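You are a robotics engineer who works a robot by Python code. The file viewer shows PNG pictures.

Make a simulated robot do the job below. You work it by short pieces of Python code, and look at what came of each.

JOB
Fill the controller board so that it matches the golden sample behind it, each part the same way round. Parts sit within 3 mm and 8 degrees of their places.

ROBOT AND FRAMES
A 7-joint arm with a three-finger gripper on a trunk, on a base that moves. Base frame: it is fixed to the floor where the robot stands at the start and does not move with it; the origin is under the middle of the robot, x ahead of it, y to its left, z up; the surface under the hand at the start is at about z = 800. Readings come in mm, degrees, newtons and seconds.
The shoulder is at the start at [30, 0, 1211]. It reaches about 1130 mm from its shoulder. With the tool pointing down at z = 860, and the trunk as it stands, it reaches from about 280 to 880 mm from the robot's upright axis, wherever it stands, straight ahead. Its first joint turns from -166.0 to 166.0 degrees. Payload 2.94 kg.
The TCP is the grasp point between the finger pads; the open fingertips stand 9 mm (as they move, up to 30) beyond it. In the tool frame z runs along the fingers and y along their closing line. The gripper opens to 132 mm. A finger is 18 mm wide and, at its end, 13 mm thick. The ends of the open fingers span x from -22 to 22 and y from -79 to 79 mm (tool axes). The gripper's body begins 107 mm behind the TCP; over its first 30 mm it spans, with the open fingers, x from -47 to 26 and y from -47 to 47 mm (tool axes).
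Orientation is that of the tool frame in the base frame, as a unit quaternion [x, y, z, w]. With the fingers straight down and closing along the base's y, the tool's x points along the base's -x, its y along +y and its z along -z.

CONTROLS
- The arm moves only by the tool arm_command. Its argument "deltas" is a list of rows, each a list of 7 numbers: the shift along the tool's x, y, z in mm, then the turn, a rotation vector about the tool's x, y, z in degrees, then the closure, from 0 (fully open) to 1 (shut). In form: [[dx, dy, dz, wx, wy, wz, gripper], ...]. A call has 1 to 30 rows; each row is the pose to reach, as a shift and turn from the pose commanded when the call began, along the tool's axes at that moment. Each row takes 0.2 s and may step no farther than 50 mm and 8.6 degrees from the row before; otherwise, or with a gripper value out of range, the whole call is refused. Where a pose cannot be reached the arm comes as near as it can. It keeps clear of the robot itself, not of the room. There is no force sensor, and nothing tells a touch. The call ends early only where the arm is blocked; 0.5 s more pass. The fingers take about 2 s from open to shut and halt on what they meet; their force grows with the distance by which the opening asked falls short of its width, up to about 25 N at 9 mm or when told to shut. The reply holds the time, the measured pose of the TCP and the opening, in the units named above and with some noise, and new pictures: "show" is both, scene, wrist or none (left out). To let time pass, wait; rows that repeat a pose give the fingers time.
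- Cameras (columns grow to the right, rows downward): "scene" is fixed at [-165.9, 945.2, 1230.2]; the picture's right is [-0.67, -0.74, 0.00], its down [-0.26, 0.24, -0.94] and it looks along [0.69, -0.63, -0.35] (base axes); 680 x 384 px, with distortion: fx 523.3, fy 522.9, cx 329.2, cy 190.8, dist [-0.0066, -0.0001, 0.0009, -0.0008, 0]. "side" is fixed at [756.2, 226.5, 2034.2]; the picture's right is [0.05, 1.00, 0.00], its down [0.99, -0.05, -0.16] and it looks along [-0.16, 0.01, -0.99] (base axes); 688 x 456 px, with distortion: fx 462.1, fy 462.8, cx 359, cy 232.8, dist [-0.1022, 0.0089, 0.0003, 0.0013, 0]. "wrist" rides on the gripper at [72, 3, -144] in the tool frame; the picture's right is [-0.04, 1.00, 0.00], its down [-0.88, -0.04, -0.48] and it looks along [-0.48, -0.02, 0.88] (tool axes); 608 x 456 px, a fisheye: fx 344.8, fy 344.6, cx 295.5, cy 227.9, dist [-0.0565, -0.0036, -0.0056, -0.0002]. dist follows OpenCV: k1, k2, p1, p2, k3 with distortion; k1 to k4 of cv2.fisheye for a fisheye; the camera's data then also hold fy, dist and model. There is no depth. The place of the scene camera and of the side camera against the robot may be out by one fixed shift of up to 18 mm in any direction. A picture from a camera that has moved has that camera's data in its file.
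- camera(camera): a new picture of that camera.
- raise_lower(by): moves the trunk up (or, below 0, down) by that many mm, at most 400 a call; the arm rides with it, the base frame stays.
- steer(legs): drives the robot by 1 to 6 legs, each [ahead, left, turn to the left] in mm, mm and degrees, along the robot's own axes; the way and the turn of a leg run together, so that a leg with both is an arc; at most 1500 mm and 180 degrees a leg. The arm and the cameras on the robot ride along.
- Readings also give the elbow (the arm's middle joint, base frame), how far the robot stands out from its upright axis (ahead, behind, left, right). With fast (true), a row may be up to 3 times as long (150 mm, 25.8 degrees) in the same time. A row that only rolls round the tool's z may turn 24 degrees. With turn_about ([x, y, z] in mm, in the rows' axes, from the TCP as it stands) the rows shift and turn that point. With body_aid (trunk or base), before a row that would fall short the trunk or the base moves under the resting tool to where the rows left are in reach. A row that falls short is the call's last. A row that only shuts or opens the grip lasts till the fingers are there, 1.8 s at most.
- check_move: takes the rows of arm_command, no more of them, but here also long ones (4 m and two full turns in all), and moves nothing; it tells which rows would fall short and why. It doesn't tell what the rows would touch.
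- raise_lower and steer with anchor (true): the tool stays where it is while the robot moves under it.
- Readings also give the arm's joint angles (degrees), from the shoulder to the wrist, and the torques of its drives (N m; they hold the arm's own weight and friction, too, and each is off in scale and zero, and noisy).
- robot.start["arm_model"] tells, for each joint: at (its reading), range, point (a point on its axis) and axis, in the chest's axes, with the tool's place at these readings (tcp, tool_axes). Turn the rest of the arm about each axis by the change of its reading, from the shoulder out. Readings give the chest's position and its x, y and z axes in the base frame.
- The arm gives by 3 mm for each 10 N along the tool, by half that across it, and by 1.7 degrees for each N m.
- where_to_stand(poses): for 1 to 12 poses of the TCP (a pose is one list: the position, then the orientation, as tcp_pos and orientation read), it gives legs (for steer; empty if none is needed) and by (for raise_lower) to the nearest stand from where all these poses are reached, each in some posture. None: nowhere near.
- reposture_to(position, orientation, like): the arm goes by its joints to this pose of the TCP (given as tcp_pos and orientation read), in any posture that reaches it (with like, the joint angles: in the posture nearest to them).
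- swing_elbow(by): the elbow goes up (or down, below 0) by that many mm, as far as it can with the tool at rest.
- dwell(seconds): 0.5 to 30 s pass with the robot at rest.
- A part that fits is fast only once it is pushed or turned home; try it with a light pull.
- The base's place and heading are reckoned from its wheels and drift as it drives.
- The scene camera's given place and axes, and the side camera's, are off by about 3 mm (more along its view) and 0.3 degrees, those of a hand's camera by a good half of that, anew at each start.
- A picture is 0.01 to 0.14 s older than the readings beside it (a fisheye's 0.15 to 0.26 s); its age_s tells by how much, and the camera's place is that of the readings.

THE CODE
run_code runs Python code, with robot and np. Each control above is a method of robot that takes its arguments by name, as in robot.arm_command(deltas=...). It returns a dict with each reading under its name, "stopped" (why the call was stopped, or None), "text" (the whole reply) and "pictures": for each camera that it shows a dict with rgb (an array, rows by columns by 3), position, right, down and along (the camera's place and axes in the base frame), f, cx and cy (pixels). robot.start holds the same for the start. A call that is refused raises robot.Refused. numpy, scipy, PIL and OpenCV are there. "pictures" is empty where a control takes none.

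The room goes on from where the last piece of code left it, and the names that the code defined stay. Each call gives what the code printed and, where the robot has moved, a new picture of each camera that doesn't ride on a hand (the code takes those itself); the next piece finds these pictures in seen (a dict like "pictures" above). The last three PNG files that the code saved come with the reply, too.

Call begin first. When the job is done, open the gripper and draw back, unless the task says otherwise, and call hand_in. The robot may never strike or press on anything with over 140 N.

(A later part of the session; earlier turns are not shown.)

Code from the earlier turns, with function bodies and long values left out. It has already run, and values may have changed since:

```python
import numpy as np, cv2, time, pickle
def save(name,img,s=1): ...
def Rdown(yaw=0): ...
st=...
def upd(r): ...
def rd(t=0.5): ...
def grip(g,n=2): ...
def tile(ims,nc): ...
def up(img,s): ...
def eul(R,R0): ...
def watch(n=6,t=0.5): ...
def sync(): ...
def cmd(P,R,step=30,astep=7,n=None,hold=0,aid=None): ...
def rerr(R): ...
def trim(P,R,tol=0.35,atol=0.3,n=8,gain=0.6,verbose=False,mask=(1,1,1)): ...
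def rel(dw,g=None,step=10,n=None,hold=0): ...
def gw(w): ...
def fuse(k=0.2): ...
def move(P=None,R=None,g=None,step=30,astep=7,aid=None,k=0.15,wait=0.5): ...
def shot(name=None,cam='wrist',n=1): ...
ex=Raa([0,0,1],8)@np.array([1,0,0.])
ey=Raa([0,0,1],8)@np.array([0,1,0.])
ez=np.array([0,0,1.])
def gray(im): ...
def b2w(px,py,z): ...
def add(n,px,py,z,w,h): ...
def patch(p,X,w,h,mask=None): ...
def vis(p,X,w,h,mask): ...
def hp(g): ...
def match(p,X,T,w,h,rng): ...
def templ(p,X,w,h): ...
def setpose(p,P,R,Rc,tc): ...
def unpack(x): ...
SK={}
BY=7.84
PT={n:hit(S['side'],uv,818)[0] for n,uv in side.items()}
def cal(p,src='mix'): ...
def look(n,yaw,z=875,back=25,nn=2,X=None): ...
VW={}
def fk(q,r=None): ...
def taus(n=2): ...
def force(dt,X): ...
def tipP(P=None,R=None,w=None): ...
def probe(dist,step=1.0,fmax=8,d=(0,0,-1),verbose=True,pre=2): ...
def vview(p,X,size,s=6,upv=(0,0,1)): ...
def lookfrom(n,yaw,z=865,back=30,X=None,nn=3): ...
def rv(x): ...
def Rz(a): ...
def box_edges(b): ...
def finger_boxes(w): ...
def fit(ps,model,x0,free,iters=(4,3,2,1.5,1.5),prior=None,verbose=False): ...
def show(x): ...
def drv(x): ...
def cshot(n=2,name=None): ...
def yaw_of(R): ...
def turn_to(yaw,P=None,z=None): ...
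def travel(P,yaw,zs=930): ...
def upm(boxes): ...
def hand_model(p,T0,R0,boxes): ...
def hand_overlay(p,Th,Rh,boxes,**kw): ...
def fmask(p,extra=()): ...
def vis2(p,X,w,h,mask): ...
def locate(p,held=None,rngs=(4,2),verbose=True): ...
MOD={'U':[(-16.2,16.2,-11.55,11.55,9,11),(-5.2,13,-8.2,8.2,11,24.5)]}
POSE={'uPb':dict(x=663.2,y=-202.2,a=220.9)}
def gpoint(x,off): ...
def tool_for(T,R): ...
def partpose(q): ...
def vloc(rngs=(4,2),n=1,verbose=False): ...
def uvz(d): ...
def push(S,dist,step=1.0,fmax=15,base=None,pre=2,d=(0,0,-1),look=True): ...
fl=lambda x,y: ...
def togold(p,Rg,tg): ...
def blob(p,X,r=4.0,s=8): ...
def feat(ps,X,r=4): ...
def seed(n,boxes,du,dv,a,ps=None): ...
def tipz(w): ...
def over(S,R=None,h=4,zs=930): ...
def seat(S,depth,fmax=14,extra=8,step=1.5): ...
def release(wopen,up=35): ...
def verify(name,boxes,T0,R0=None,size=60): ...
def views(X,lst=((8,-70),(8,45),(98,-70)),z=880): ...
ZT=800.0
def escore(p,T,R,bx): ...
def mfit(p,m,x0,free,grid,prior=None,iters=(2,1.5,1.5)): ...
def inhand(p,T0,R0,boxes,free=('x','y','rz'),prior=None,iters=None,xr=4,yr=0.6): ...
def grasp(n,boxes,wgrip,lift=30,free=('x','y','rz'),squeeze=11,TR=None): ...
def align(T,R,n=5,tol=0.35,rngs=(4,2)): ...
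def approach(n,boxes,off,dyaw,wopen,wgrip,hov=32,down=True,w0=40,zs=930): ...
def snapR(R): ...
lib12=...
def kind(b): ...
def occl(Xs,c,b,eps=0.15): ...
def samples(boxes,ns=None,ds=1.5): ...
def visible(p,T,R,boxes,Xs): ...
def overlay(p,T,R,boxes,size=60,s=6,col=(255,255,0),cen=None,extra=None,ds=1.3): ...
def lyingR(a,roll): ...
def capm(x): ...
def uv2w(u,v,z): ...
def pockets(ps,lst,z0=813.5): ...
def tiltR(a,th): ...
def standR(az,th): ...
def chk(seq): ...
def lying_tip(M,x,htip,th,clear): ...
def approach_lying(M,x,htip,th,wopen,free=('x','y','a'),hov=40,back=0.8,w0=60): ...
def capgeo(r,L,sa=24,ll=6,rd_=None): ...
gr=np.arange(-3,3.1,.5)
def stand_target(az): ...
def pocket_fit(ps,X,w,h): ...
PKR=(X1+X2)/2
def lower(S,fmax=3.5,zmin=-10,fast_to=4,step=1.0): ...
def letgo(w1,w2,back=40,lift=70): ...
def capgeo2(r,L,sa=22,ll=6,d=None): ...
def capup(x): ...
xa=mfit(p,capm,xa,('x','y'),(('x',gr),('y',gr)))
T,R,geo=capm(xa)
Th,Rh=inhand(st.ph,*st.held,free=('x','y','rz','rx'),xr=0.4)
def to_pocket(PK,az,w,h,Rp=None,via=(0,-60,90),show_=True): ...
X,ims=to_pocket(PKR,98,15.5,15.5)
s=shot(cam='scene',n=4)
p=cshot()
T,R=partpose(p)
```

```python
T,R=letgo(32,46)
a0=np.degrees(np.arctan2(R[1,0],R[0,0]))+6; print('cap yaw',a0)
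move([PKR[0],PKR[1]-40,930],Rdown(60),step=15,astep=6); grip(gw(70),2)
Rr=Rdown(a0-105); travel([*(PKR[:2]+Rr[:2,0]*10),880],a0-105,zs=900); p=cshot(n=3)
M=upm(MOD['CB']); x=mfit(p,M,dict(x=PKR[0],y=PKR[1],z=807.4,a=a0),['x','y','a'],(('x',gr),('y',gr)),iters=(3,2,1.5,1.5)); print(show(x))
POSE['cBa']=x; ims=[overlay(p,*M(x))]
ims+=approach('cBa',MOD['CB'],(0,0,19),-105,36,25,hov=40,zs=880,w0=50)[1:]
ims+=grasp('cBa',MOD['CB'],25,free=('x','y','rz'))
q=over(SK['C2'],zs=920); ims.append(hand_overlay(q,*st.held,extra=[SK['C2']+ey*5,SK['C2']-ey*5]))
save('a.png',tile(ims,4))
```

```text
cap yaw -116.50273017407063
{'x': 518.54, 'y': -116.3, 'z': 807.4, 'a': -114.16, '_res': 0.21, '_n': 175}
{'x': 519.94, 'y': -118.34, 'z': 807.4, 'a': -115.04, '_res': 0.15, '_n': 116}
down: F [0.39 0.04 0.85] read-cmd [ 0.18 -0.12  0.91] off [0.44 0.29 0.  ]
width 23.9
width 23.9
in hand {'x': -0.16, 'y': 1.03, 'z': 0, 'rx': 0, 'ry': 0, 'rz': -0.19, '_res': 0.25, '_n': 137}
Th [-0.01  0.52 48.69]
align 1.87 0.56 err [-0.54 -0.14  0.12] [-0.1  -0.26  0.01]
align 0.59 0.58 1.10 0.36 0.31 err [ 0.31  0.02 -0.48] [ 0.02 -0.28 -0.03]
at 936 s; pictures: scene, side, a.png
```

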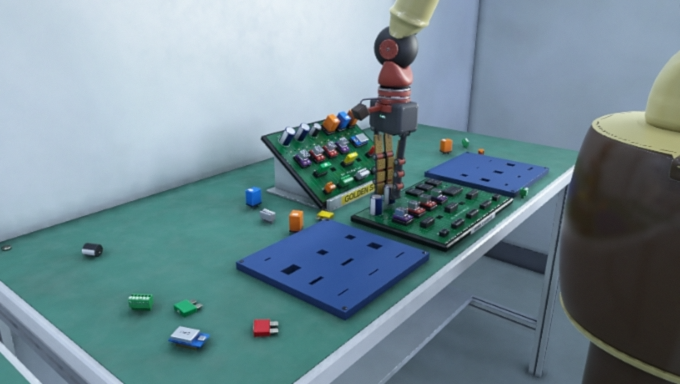

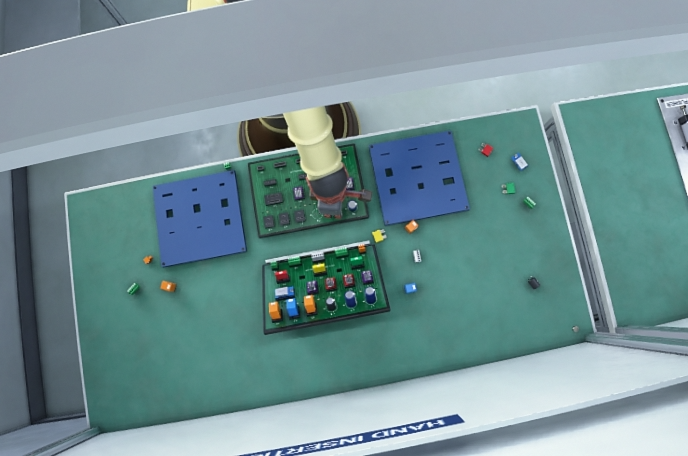

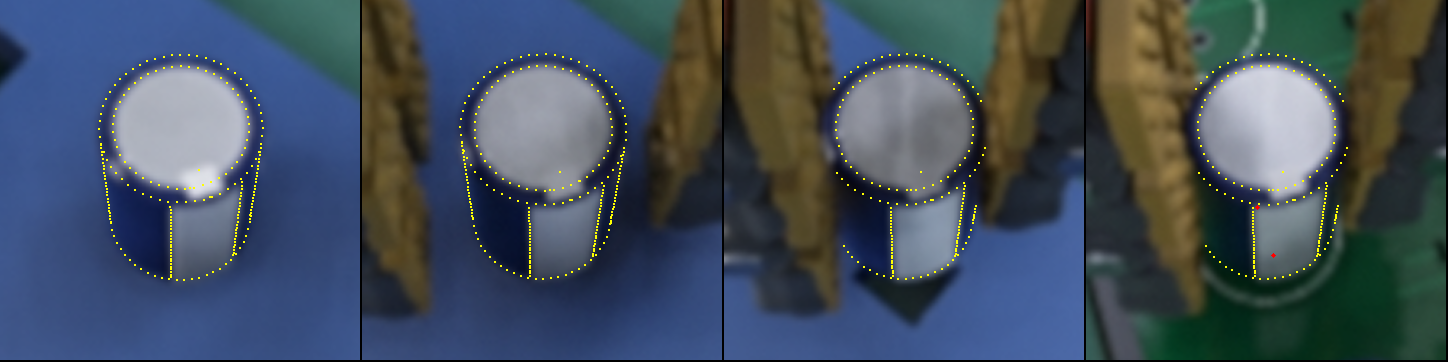

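```python
d=seat(SK['C2'],6,fmax=13)
assert d<-4
release(36,up=50); im0=verify('C2',MOD['CB'],SK['C2']+[0,0,-6])
grip(0,2)
def multi(n,lst,z=865,X=None):
    X=PT[n]+ex*10 if X is None else X; VW[n]=[]
    for i,(yaw,back) in enumerate(lst):
        R=Rdown(yaw); travel([*(X[:2]-R[:2,0]*back),z],yaw,zs=max(z,875) if i else 930); VW[n].append(cal(shot(n=3)))
    return [vview(p,X-[0,0,5],(60,60),5)[0] for p in VW[n]]
ims=multi('kOb',((-20,-60),(-20,40),(-110,-60),(70,-50)),z=875)
ims+=multi('g6b',((45,-70),(45,40),(-45,-70),(-135,-50)),z=860)
ims+=multi('o3',((40,-70),(40,40),(-50,-70),(-140,-70)),z=860)
save('a.png',tile(ims,4))
```

```text
3.2/0N 1.5/0N 0.6/0N -1.5/-0N -3.2/0N -4.3/1N -5.0/3N -5.1/7N -5.0/10N -5.3/15N
end [-0.28  0.22 -5.26] F [-1.14 -6.58 14.52]
open 36.0
verify C2 {'x': 0.05, 'y': -0.2, 'a': -0.19, '_res': 0.28, '_n': 109}
at 1021 s; pictures: scene, side, a.png
```

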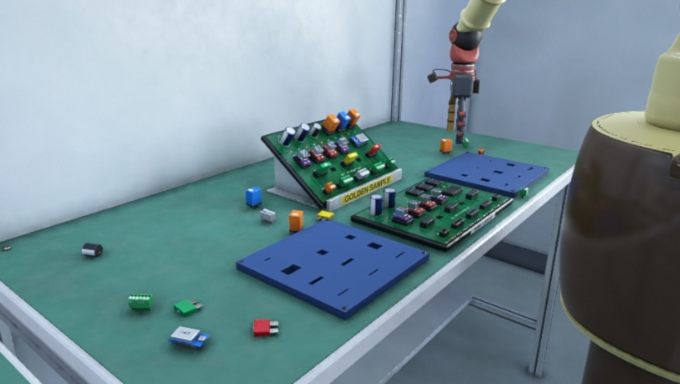

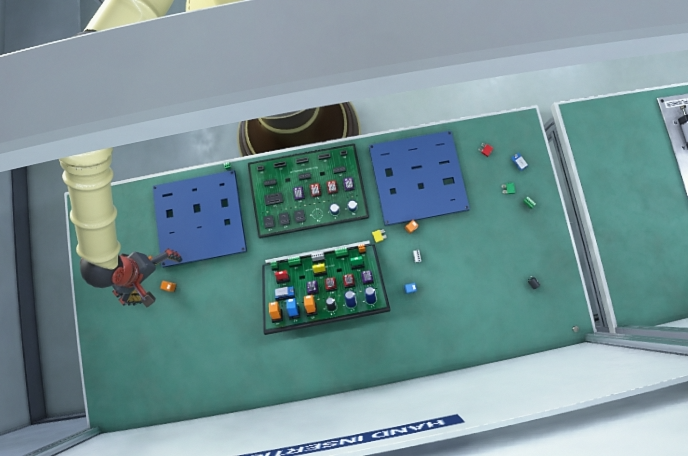

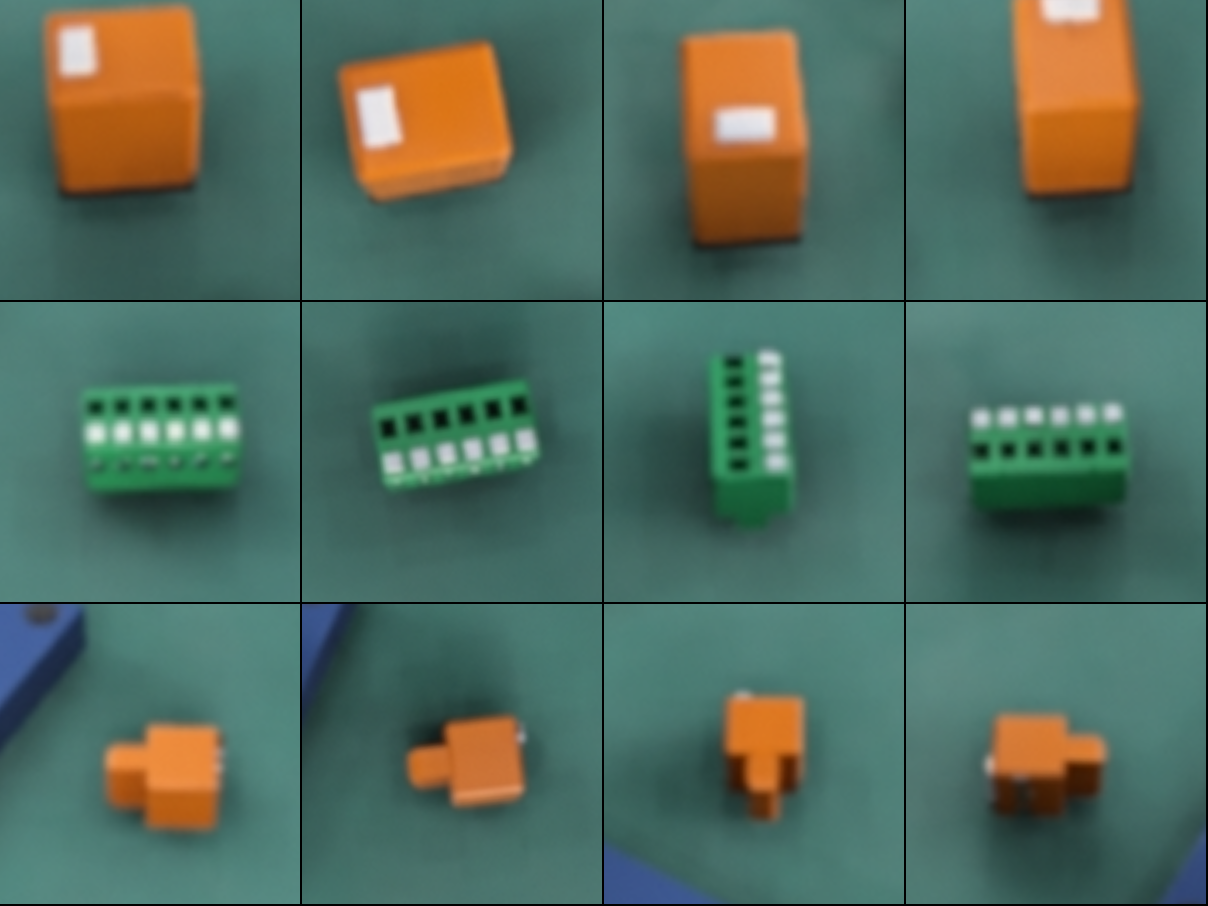

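```python
def mfitN(ps,m,x0,free,grid,prior=None,iters=(3,2,1.5,1.5)):
    best=[]
    for a in grid:
        for b in grid:
            y=dict(x0); y['x']+=a; y['y']+=b; best.append((np.mean([escore(p,*m(y)) for p in ps]),y))
    return fit(ps,m,max(best,key=lambda t:t[0])[1],list(free),prior=prior,iters=iters)
G8=np.arange(-9,9.1,1.5)
def relm(x): return np.array([x['x'],x['y'],ZT]),Rz(x['a']),[(-x['l']/2,x['l']/2,-x['w']/2,x['w']/2,x['b'],x['h']),(x['l0'],x['l1'],-x['lw']/2,x['lw']/2,x['h']+.3,x['h']+.3)]
c=PT['kOb']+ex*10
x0=dict(x=c[0],y=c[1],a=-110,l=29,w=22,b=8,h=42,l0=-12,l1=-5,lw=11); xk=mfitN(VW['kOb'],relm,x0,list(x0),G8); print(show(xk))
def tgeo(x): return [(-x['d']/2,x['d']/2,-x['l']/2,x['l']/2,x['b'],x['h']),(x['p']-x['pd']/2,x['p']+x['pd']/2,-x['pl']/2,x['pl']/2,0,x['b'])]
def term(x): return np.array([x['x'],x['y'],ZT]),Rz(x['a']),tgeo(x)
c=PT['g6b']+ex*10
x0=dict(x=c[0],y=c[1],a=45,l=31,d=15,b=8,h=22,p=0,pd=6.5,pl=28); xg=mfitN(VW['g6b'],term,x0,['x','y','a','l','d','b','h'],G8); print(show(xg))
def sideR(a):
    z=np.array([np.cos(np.radians(a)),np.sin(np.radians(a)),0]); y=-ez; return np.c_[np.cross(y,z),y,z]
def o3m(x):
    R=sideR(x['a']); return np.array([x['x'],x['y'],ZT+x['l']/2])-R[:,2]*15,R,tgeo(x)
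c=PT['o3']+ex*10
x0=dict(x=c[0],y=c[1],a=-50,l=16,d=15,b=8,h=22,p=0,pd=6.5,pl=13); xo=mfitN(VW['o3'],o3m,x0,list(x0),G8,prior=dict(b=0.3)); print(show(xo))
save('a.png',tile([overlay(p,*m(x),size=sz,s=300//sz) for n,m,x,sz in(('kOb',relm,xk,60),('g6b',term,xg,50),('o3',o3m,xo,37)) for p in VW[n]],4))
```

```text
Traceback (most recent call last):
  File "code52", line 11, in <module>
    x0=dict(x=c[0],y=c[1],a=-110,l=29,w=22,b=8,h=42,l0=-12,l1=-5,lw=11); xk=mfitN(VW['kOb'],relm,x0,list(x0),G8); print(show(xk))
                                                                            ~~~~~^^^^^^^^^^^^^^^^^^^^^^^^^^^^^^^
  File "code52", line 7, in mfitN
    return fit(ps,m,max(best,key=lambda t:t[0])[1],list(free),prior=prior,iters=iters)
IndexError: index 124 is out of bounds for axis 0 with size 124
at 1021 s; pictures: none, as the robot has not moved
```

```python
PR={k:0.7 for k in('l','w','b','h','l0','l1','lw','d','p','pd','pl')}
G8=np.arange(-12,12.1,1.5)
c=PT['kOb']+ex*10
x0=dict(x=c[0],y=c[1],a=-110,l=29,w=22,b=8,h=42,l0=-12,l1=-5,lw=11); xk=mfitN(VW['kOb'],relm,x0,['x','y','a','l','w','b','h'],G8,prior=PR); xk=fit(VW['kOb'],relm,xk,list(x0),prior=PR,iters=(2,1.5)); print(show(xk))
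def tgeo(x): return [(-x['d']/2,x['d']/2,-x['l']/2,x['l']/2,x['b'],x['h']),(x['p']-x['pd']/2,x['p']+x['pd']/2,-x['pl']/2,x['pl']/2,0,x['b'])]
def term(x): return np.array([x['x'],x['y'],ZT]),Rz(x['a']),tgeo(x)
c=PT['g6b']+ex*10
x0=dict(x=c[0],y=c[1],a=45,l=31,d=15,b=8,h=22,p=0,pd=6.5,pl=28); xg=mfitN(VW['g6b'],term,x0,['x','y','a','l','d','b','h'],G8,prior=PR); print(show(xg))
def sideR(a):
    z=np.array([np.cos(np.radians(a)),np.sin(np.radians(a)),0]); y=-ez; return np.c_[np.cross(y,z),y,z]
def o3m(x):
    R=sideR(x['a']); return np.array([x['x'],x['y'],ZT+x['l']/2])-R[:,2]*15,R,tgeo(x)
c=PT['o3']+ex*10
x0=dict(x=c[0],y=c[1],a=-50,l=16,d=15,b=8,h=22,p=0,pd=6.5,pl=13); xo=mfitN(VW['o3'],o3m,x0,list(x0),G8,prior=PR); print(show(xo))
save('a.png',tile([overlay(p,*m(x),size=sz,s=300//sz) for n,m,x,sz in(('kOb',relm,xk,60),('g6b',term,xg,50),('o3',o3m,xo,37)) for p in VW[n]],4))
```

```text
{'x': 688.64, 'y': -275.46, 'a': -107.04, 'l': 27.0, 'w': 20.58, 'b': 11.03, 'h': 41.2, 'l0': -11.33, 'l1': -4.5, 'lw': 10.57, '_res': 0.43, '_n': 506}
{'x': 691.41, 'y': -376.9, 'a': 45.67, 'l': 29.32, 'd': 15.65, 'b': 8.45, 'h': 21.62, 'p': 0, 'pd': 6.5, 'pl': 28, '_res': 0.4, '_n': 299}
{'x': 614.38, 'y': -342.1, 'a': -52.29, 'l': 14.32, 'd': 15.1, 'b': 7.89, 'h': 22.12, 'p': 0.03, 'pd': 6.61, 'pl': 12.02, '_res': 0.48, '_n': 378}
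at 1021 s; pictures: a.png
```

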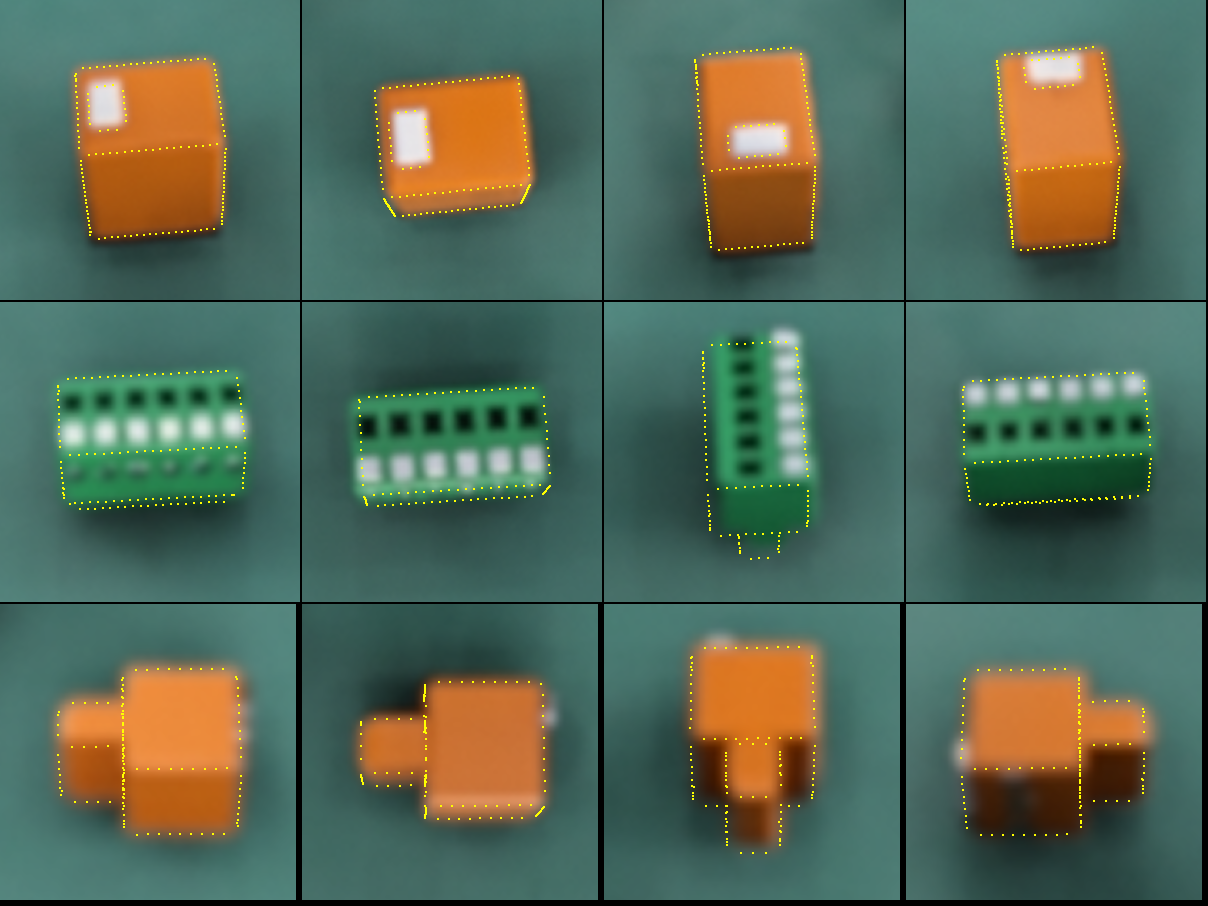

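```python
MOD['K']=[(-13.9,13.9,-10.6,10.6,10,41.2),(-11.4,-4.6,-5.3,5.3,41.5,41.5)]
def t6(l,n,pl):
    g=[(-7.5,7.5,-l/2,l/2,8,22),(-3,3,-pl/2,pl/2,0,8)]
    for i in range(n):
        y=(i-(n-1)/2)*5.08; g+=[(0.9,4.1,y-1.6,y+1.6,22.2,22.2),(-6.5,-2.5,y-1.8,y+1.8,23.2,23.2)]
    return g
MOD['X6']=t6(30.6,6,28); MOD['X3']=t6(15.4,3,12.7)
POSE['kOb']=dict(x=xk['x'],y=xk['y'],a=xk['a'])
ims=approach('kOb',MOD['K'],(0,0,22),90,39,28,hov=36,w0=50,zs=900)[1:]
ims+=grasp('kOb',MOD['K'],28,free=('x','y'))
q=over(SK['K3']); ims.append(hand_overlay(q,*st.held))
save('a.png',tile(ims,4))
```

```text
{'x': 688.09, 'y': -276.01, 'a': -108.66, '_res': 0.51, '_n': 91}
down: F [ 0.55  0.21 -0.71] read-cmd [-1.41 -1.88 -1.45] off [ 0.08 -0.02  0.  ]
width 26.7
width 26.7
in hand {'x': -1.22, 'y': -0.03, 'z': 0, 'rx': 0, 'ry': 0, 'rz': 0, '_res': 0.25, '_n': 41}
Th [-1.3  -0.02 51.95]
align 0.95 1.13 err [-1.11 -0.19  0.15] [ 0.03 -0.06  0.  ]
align 0.98 1.05 0.16 err [-0.03 -0.16  0.03] [-0.05 -0.21  0.04]
at 1059 s; pictures: scene, side, a.png
```

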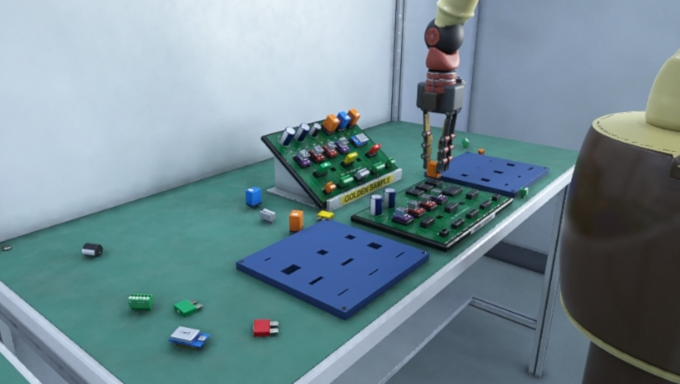

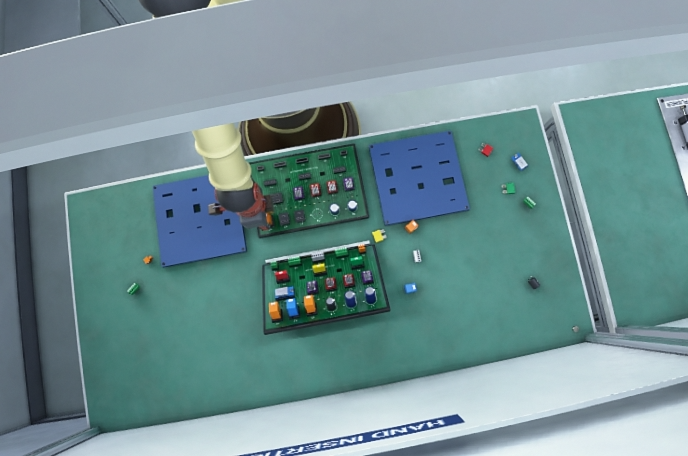

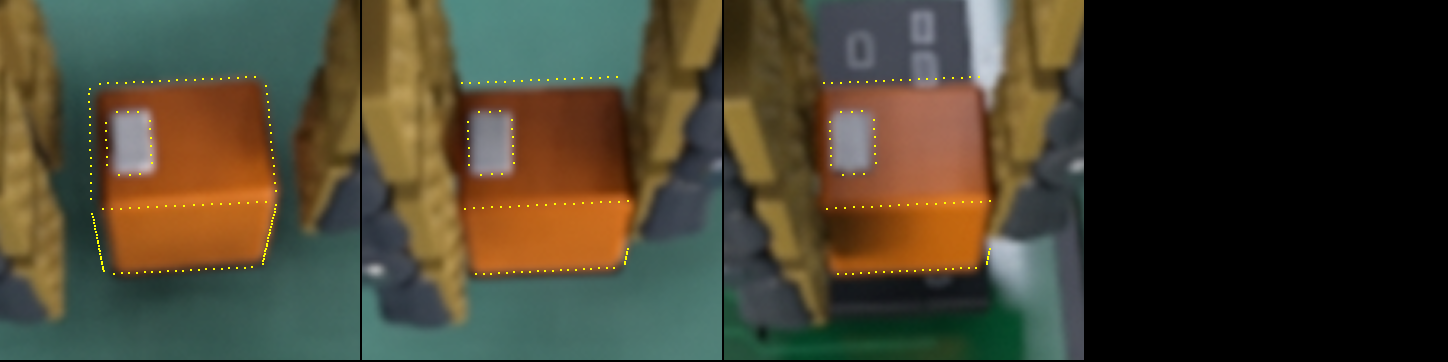

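```python
MOD['K']=[(-13.5,13.5,-10.1,10.1,10,41.2),(-11.2,-4.4,-5.3,5.3,41.5,41.5)]
d=seat(SK['K3'],8,fmax=13)
assert d<-5
release(38,up=45); ims=[verify('K3',MOD['K'],SK['K3']+[0,0,d])]
POSE['g6b']=dict(x=xg['x'],y=xg['y'],a=xg['a'])
ims+=approach('g6b',MOD['X6'],(0,0,10),-90,27,15,hov=32,w0=45,zs=910)[1:]
save('a.png',tile(ims,4))
```

```text
2.6/0N 1.0/0N -0.2/0N -1.5/3N -3.5/1N -4.0/2N -6.8/1N -6.8/5N -6.4/8N -6.4/13N
end [-0.03  0.19 -6.38] F [ 0.36  0.48 13.32]
open 38.1
verify K3 {'x': 0.03, 'y': -0.38, 'a': -0.95, '_res': 0.28, '_n': 92}
{'x': 691.78, 'y': -377.07, 'a': 45.2, '_res': 0.29, '_n': 93}
down: F [ 0.42 -0.02 -0.96] read-cmd [-0.48  0.48  0.87] off [-0.05 -0.27  0.  ]
at 1098 s; pictures: scene, side, a.png
```

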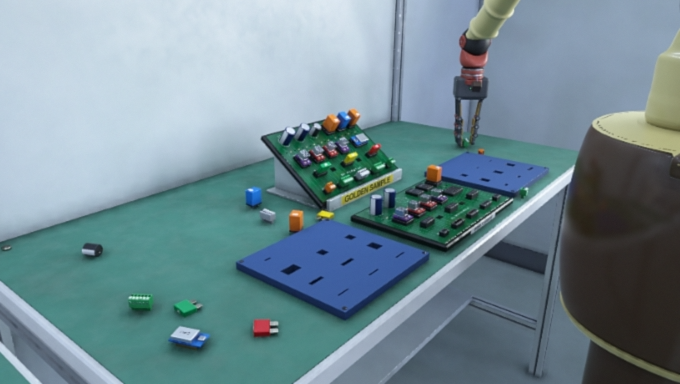

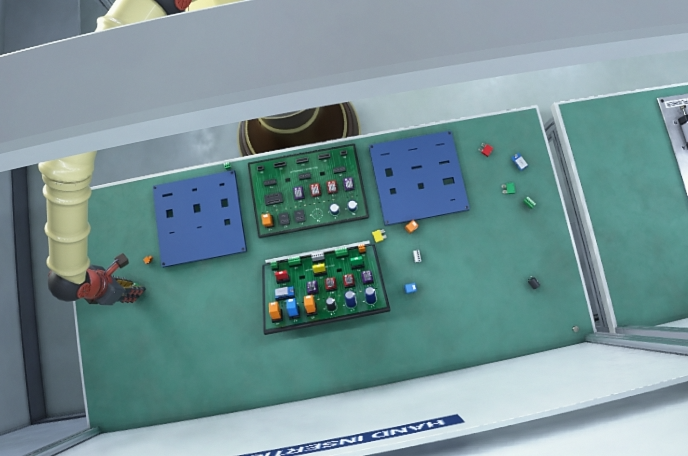

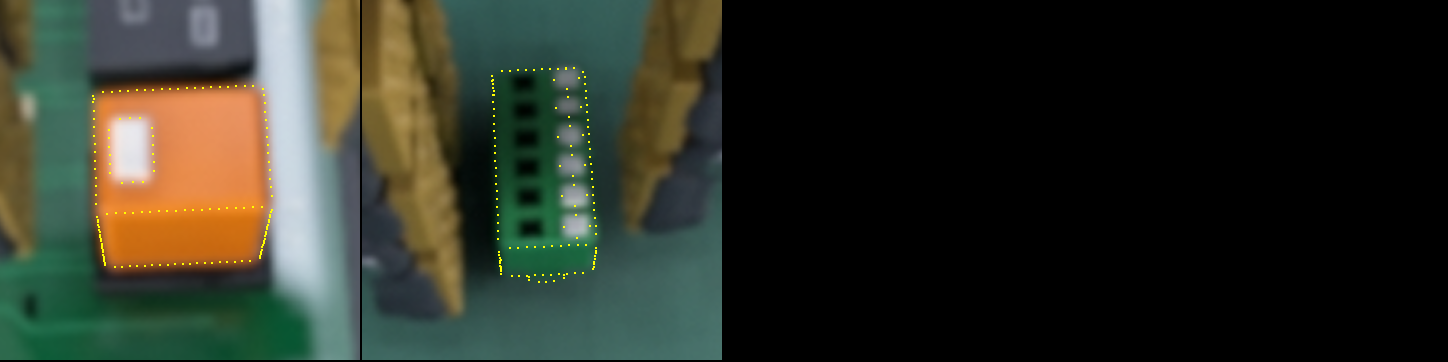

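```python
lib12=lib12.replace("(int((L-2)/ds) if L>3 else 0)","(max(2,int((L-2)/ds)) if L>2.8 else 0)"); open('lib12.py','w').write(lib12)
_cg=capgeo; exec(lib12); capgeo=_cg
def t6x(x,l,n,pl):
    g=[(-7.5,7.5,-l/2,l/2,8,22),(-3,3,-pl/2,pl/2,0,8)]
    for i in range(n):
        y=(i-(n-1)/2)*x['pi']; g+=[(x['h0']-1.6,x['h0']+1.6,y-1.6,y+1.6,22.2,22.2),(x['v0']-2,x['v0']+2,y-1.8,y+1.8,x['vz'],x['vz'])]
    return g
mt=lambda x:(np.array([x['x'],x['y'],ZT]),Rz(x['a']),t6x(x,30.6,6,28))
p=cshot(n=3); x=fit([p],mt,dict(POSE['g6b'],pi=5.08,h0=2.5,v0=-4.5,vz=23),['x','y','a','pi','h0','v0'],iters=(2,1.5,1.5),prior=dict(pi=.1,h0=.5,v0=.5)); print(show(x))
MOD['X6']=t6x(x,30.6,6,28); MOD['X3']=t6x(x,15.4,3,12.7)
ims=grasp('g6b',MOD['X6'],15,free=('x','y'))
q=over(SK['X4']); ims.append(hand_overlay(q,*st.held))
save('a.png',tile(ims,4))
```

```text
{'x': 690.22, 'y': -377.42, 'a': 46.29, '_res': 0.24, '_n': 164, 'pi': 5.09, 'h0': 2.55, 'v0': -4.41, 'vz': 23}
width 15.2
width 15.2
in hand {'x': -0.24, 'y': 0.18, 'z': 0, 'rx': 0, 'ry': 0, 'rz': 0, '_res': 0.25, '_n': 122}
Th [-0.39 -0.05 38.53]
align 0.22 err [-0.2   0.09 -0.22] [ 0.24 -0.02 -0.01]
align 0.03 err [-0.03  0.   -0.62] [ 0.23  0.03 -0.01]
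at 1114 s; pictures: scene, side, a.png
```

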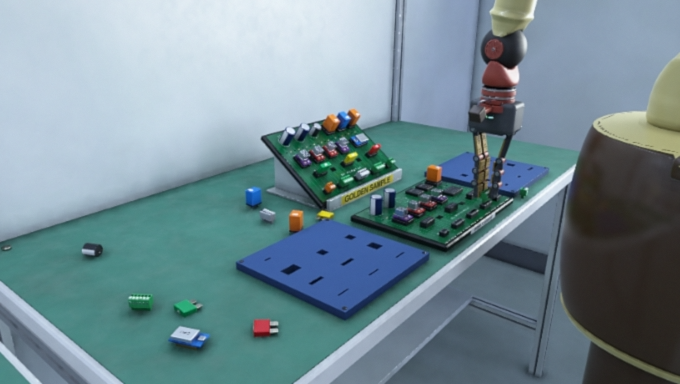

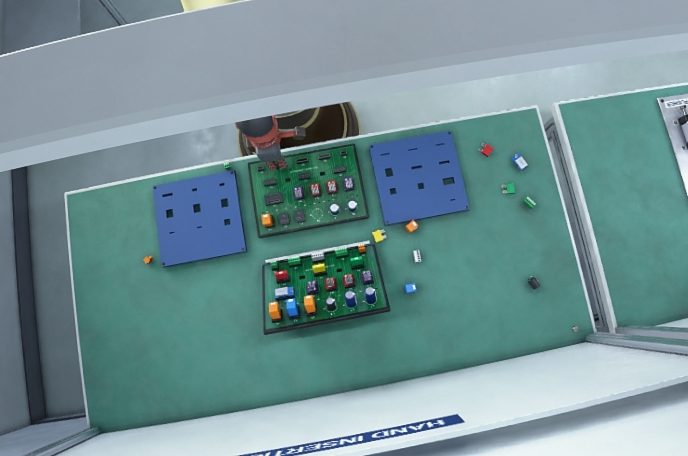

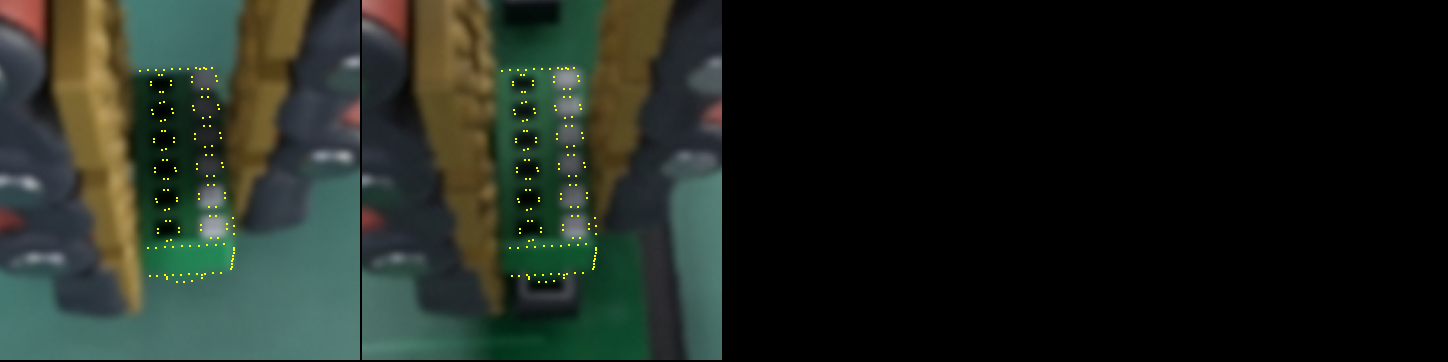

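```python
d=seat(SK['X4'],8,fmax=13)
assert d<-5
release(27,up=45); ims=[verify('X4',MOD['X6'],SK['X4']+[0,0,d])]
c=PT['g3']+ex*12; M=upm(MOD['X3'])
x=mfitN(VW['g3'],M,dict(x=c[0],y=c[1],a=12),['x','y','a'],np.arange(-6,6.1,1)); print(show(x)); POSE['g3']=x
ims.append(overlay(VW['g3'][0],*M(x)))
ims+=approach('g3',MOD['X3'],(0,0,15.8),-90,24,15,hov=28,w0=45,zs=900)
save('a.png',tile(ims,4))
```

```text
2.9/0N 1.8/0N 0.2/1N -0.3/4N -3.7/1N -5.0/3N -6.5/2N -6.7/4N -6.6/9N -6.6/12N -6.7/17N
end [-0.59 -0.24 -6.71] F [-3.36 -1.43 17.2 ]
open 27.2
verify X4 {'x': -0.18, 'y': 0.36, 'a': -0.29, '_res': 0.49, '_n': 164}
{'x': 361.37, 'y': -116.89, 'a': 15.42, '_res': 0.25, '_n': 89}
{'x': 362.63, 'y': -118.2, 'a': 15.87, '_res': 0.47, '_n': 94}
down: F [-0.4  -2.08 -1.23] read-cmd [-0.11 -0.08  0.37] off [-0.32 -0.83  0.  ]
at 1150 s; pictures: scene, side, a.png
```

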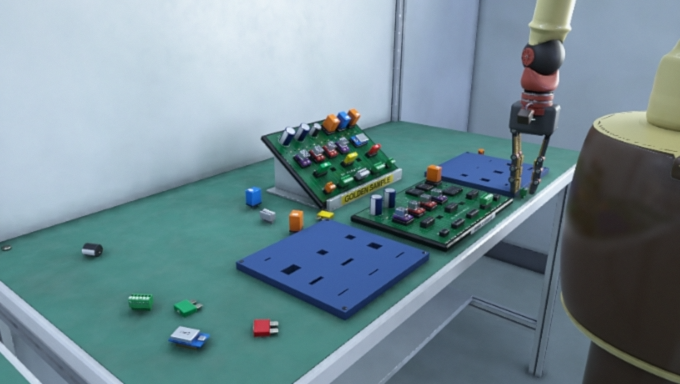

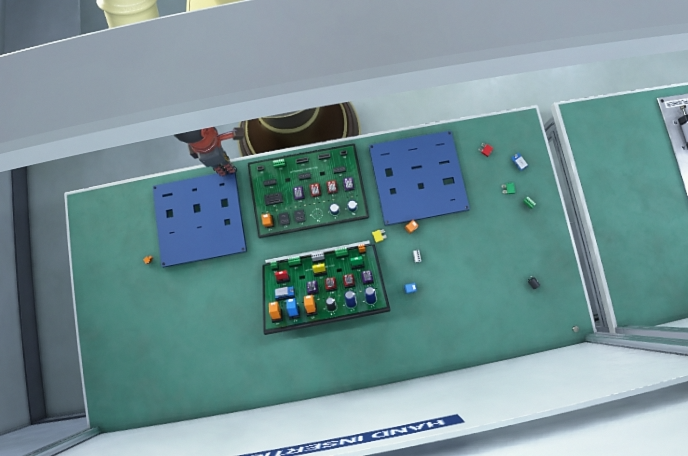

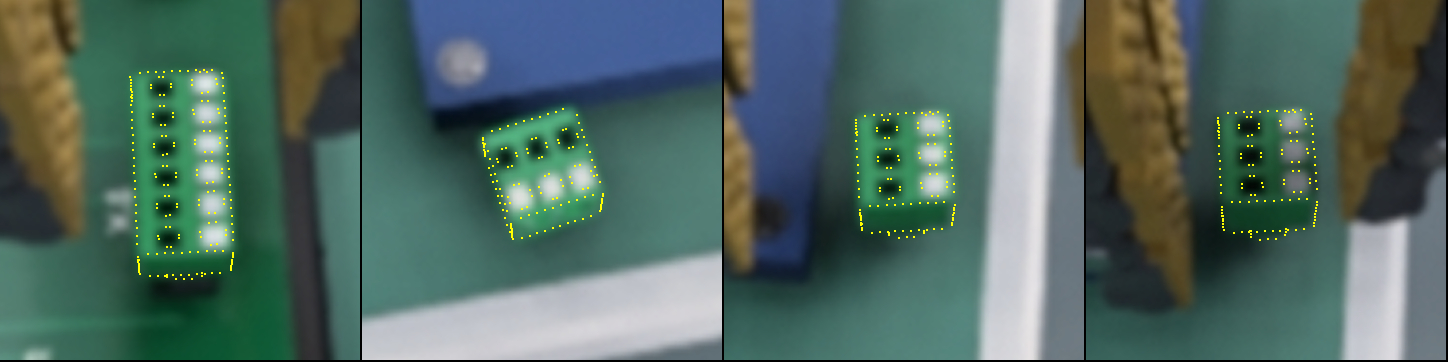

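```python
ims=grasp('g3',MOD['X3'],15,free=('x','y'))
q=over(SK['X5'],zs=900); ims.append(hand_overlay(q,*st.held))
save('a.png',tile(ims,2))
```

```text
width 15.1
width 15.1
in hand {'x': 0.57, 'y': 0.68, 'z': 0, 'rx': 0, 'ry': 0, 'rz': 0, '_res': 0.42, '_n': 73}
Th [-0.14  0.16 44.33]
align 0.64 err [ 0.17 -0.61  0.3 ] [-0.09 -0.02 -0.4 ]
align 0.70 0.66 0.68 0.62 0.65 err [ 0.36 -0.54 -0.04] [-0.08 -0.03 -0.37]
at 1166 s; pictures: scene, side, a.png
```

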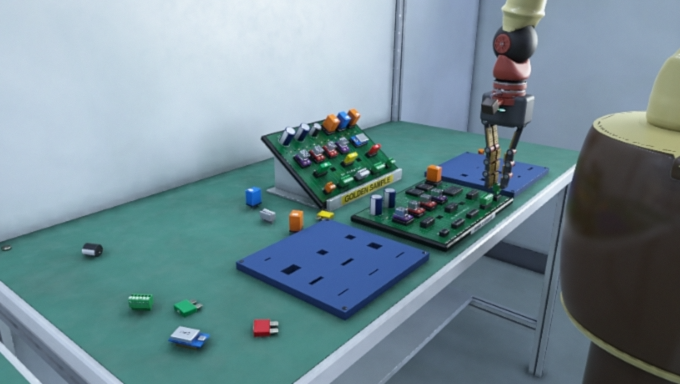

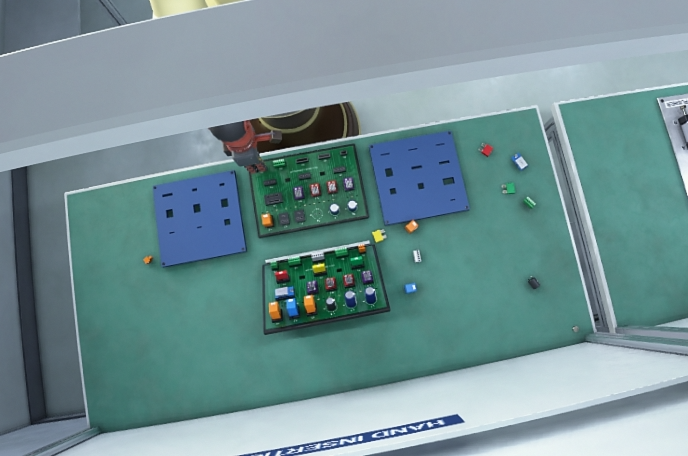

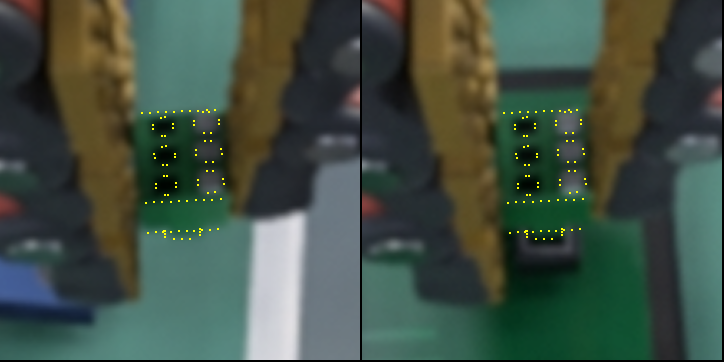

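```python
print(st.P-st.Pc)
rel([0,0,-1]); q=align(SK['X5']+[0,0,3],Rz(BY),tol=0.45)
print(st.P-st.Pc)
d=seat(SK['X5'],8,fmax=12,step=1.2)
save('a.png',hand_overlay(st.qv,*st.held))
```

```text
[-0.08  0.82  0.86]
align 1.00 0.47 0.18 err [ 0.05  0.18 -0.02] [-0.05 -0.12 -0.38]
[-0.8   0.94 -1.34]
2.1/0N 0.6/0N -0.6/-0N -0.7/1N -2.2/2N -3.3/2N -4.7/-1N -6.1/-0N -7.8/1N -7.7/-1N -7.7/6N -8.0/10N -8.0/13N
end [-0.1   0.11 -8.05] F [-3.59 -3.23 12.78]
at 1187 s; pictures: scene, side, a.png
```

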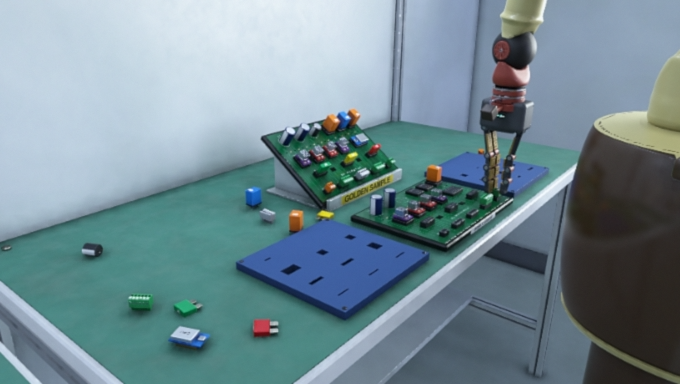

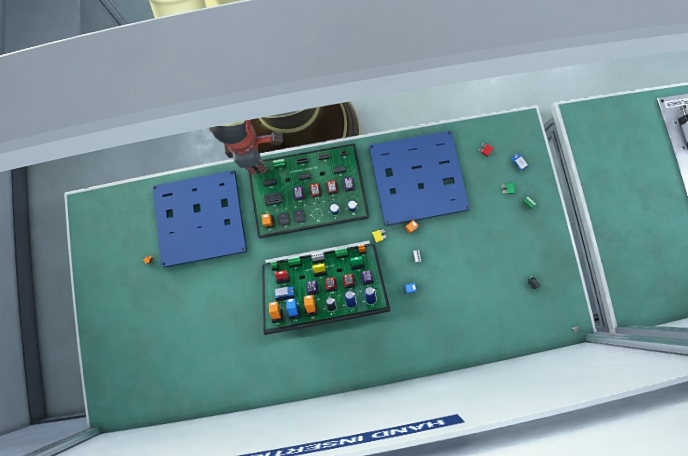

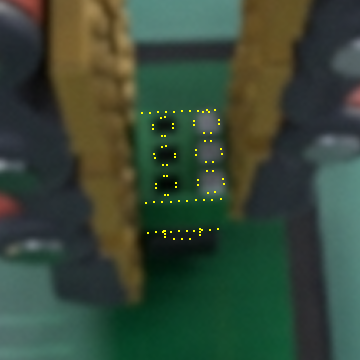

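```python
release(25,up=45); ims=[verify('X5',MOD['X3'],SK['X5']+[0,0,-7.5],size=60)]
xo.update(l=15.4,d=15.1,b=8,h=22,p=0,pd=6.2,pl=12.7)
travel([620,-350,910],xo['a']+180,zs=910); print(st.q)
xo,i2=approach_lying(o3m,xo,23.5,15,26,w0=45,hov=34)
T,R,geo=o3m(xo); print('tip in part',R.T@(tipP()-T))
save('a.png',tile(ims+i2,3))
```

```text
open 25.2
verify X5 {'x': -0.26, 'y': -0.11, 'a': 0.11, '_res': 0.47, '_n': 94}
[  30.9   38.7   28.5   68.4    0.1   44.  -158.6]
{'x': 614.94, 'y': -342.67, 'a': -52.26, 'l': 15.4, 'd': 15.1, 'b': 8, 'h': 22, 'p': 0, 'pd': 6.2, 'pl': 12.7, '_res': 0.27, '_n': 81}
{'x': 615.08, 'y': -343.37, 'a': -52.49, 'l': 15.4, 'd': 15.1, 'b': 8, 'h': 22, 'p': 0, 'pd': 6.2, 'pl': 12.7, '_res': 0.3, '_n': 77}
off [0.53 1.38 0.  ]
F [np.float64(0.3), np.float64(0.5), np.float64(0.1), np.float64(1.6), np.float64(4.4)] corner at touch 799.8 read-cmd [-0.52 -0.52  1.04]
{'x': 614.94, 'y': -341.25, 'a': -52.49, 'l': 15.4, 'd': 15.1, 'b': 8, 'h': 22, 'p': 0, 'pd': 6.2, 'pl': 12.7, '_res': 0.28, '_n': 75}
tip in part [ 0.05  1.47 24.56]
at 1222 s; pictures: scene, side, a.png
```

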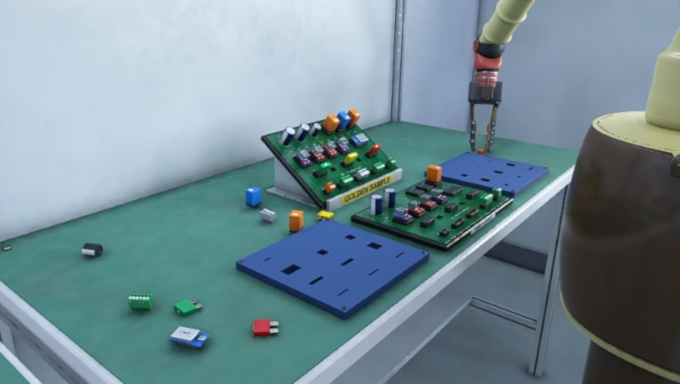

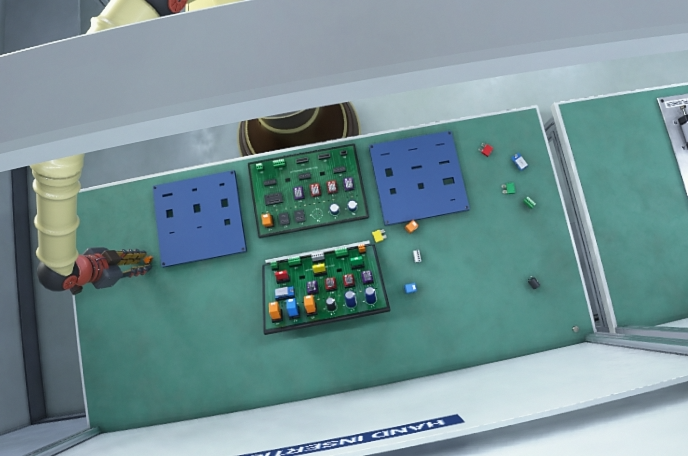

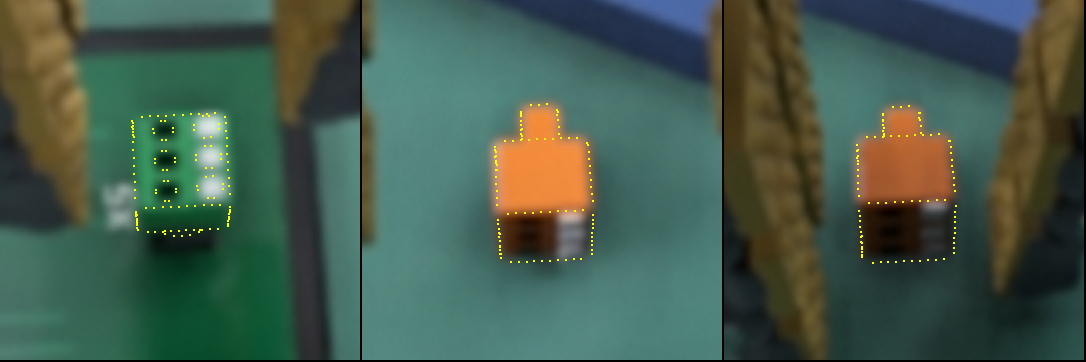

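```python
rel(-R[:,2]*1.0); rd(0.5); p=cshot(n=3); xo=mfit(p,o3m,xo,('x','y'),(('x',gr),('y',gr))); T,R,geo=o3m(xo); print('tip in part',R.T@(tipP()-T))
ims=grasp('o3',geo,15.1,TR=(T,R),free=('x','y'),lift=40)
Th,Rh=inhand(st.ph,*st.held,free=('x','y','rz','rx','ry'),xr=0.4,prior=dict(ry=3,rx=3,rz=3))
print('tip in part',st.held[1].T@(np.array([0,0,tipz(st.w)])-st.held[0]))
SP=uv2w(268,95,813.4); Rp=stand_target(98); Pt,Rt=tool_for(SP+[0,0,20],Rp)
move([st.Pc[0],st.Pc[1],950],step=20)
c=chk([(Pt+[0,-60,90],Rt),(Pt,Rt),(Pt-[0,0,25],Rt)]); assert c.startswith('every'),c
move(Pt+[0,-60,90],Rt,step=15,astep=5); move(Pt,Rt,step=12)
p=cshot(n=3); ims.append(hand_overlay(p,*st.held))
h=lower(SP,fmax=1.8,zmin=-4,fast_to=5,step=0.7)
s=shot(cam='scene',n=4); p=cshot(); T,R=partpose(p)
save('a.png',tile(ims+[hand_overlay(p,*st.held),vview(s,T+[0,0,25],(90,90),4)[0]],4))
```

```text
tip in part [ 0.35  1.47 23.45]
width 15.3
width 15.3
in hand {'x': 0.55, 'y': 0.17, 'z': 0, 'rx': 0, 'ry': 0, 'rz': 0, '_res': 0.17, '_n': 34}
Th [-22.48  -0.18  34.47]
in hand {'x': 0.08, 'y': 0.5, 'z': 0, 'rx': -1.07, 'ry': -1.91, 'rz': 1.71, '_res': 0.26, '_n': 49}
tip in part [ 0.18  0.13 23.24]
Traceback (most recent call last):
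  File "code61", line 8, in <module>
    c=chk([(Pt+[0,-60,90],Rt),(Pt,Rt),(Pt-[0,0,25],Rt)]); assert c.startswith('every'),c
                                                                 ~~~~~~~~~~~~^^^^^^^^^
AssertionError: would fall short: row 1, 2, 3 (row 1: joint 7 at its end (1 is at the shoulder); short by 124.0 mm and 150.0 degrees; another posture of the arm reaches the last pose; with body_aid the robot looks for a place from which the rows are in reach)
at 1230 s; pictures: scene, side
```

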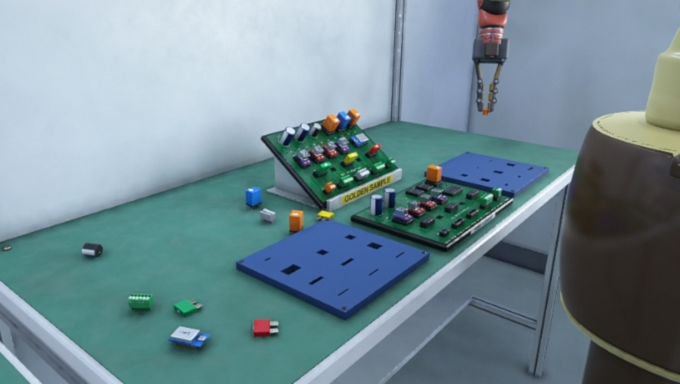

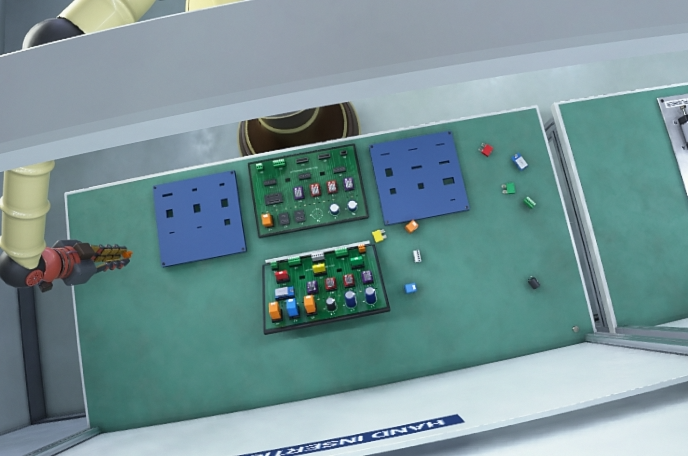

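```python
move(st.Pc,Rdown(128)); turn_to(-40,[580,-260,950]); print(st.q)
c=chk([(Pt+[0,-60,90],Rt),(Pt,Rt),(Pt-[0,0,25],Rt)]); assert c.startswith('every'),c
move(Pt+[0,-60,90],Rt,step=15,astep=5); move(Pt,Rt,step=12)
p=cshot(n=3); ims.append(hand_overlay(p,*st.held))
h=lower(SP,fmax=1.8,zmin=-4,fast_to=5,step=0.7)
s=shot(cam='scene',n=4); p=cshot(); T,R=partpose(p)
save('a.png',tile(ims+[hand_overlay(p,*st.held),vview(s,T+[0,0,25],(90,90),4)[0]],4))
```

```text
[25.5 25.  33.1 82.2  0.2 39.5 14.2]
4.3/0.0 3.6/0.2 2.9/0.0 2.2/0.1 1.5/0.0 0.8/0.6 0.1/4.9 F [0.34 0.02 4.92] read-cmd [-1.02  0.42  0.54]
at 1255 s; pictures: scene, side, a.png
```

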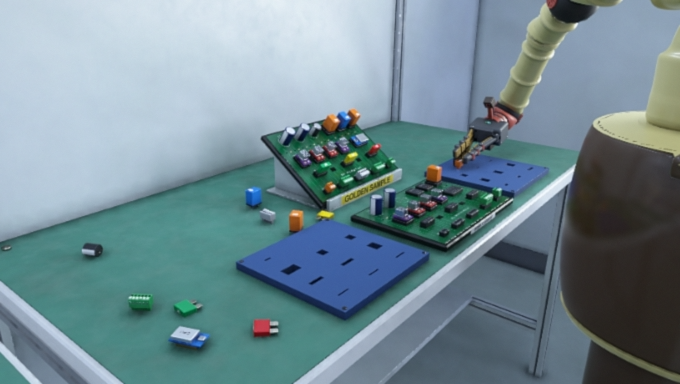

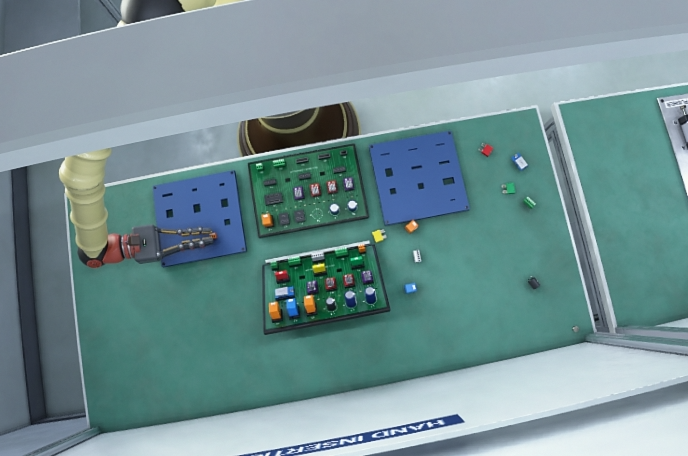

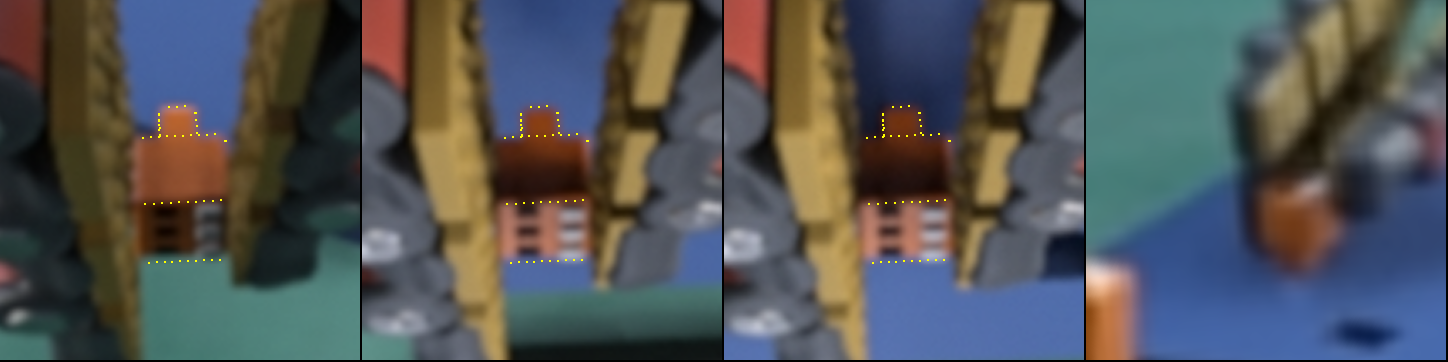

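```python
st.F[2]=3.5
T,R=letgo(20,34)
a0=np.degrees(np.arctan2(R[1,0],R[0,0])); print('yaw',a0)
move([SP[0],SP[1]-20,930],Rdown(a0-90),step=15,astep=6); print(st.q)
POSE['o3']=dict(x=T[0],y=T[1],z=813.4,a=a0)
grip(gw(45),2); move([T[0],T[1],890]); p=cshot(n=3)
save('a.png',overlay(p,*upm(MOD['X3'])(POSE['o3'])))
```

```text
yaw 7.992184366643251
[18.  22.2 33.  92.3  0.3 32.2 63.6]
at 1270 s; pictures: scene, side, a.png
```

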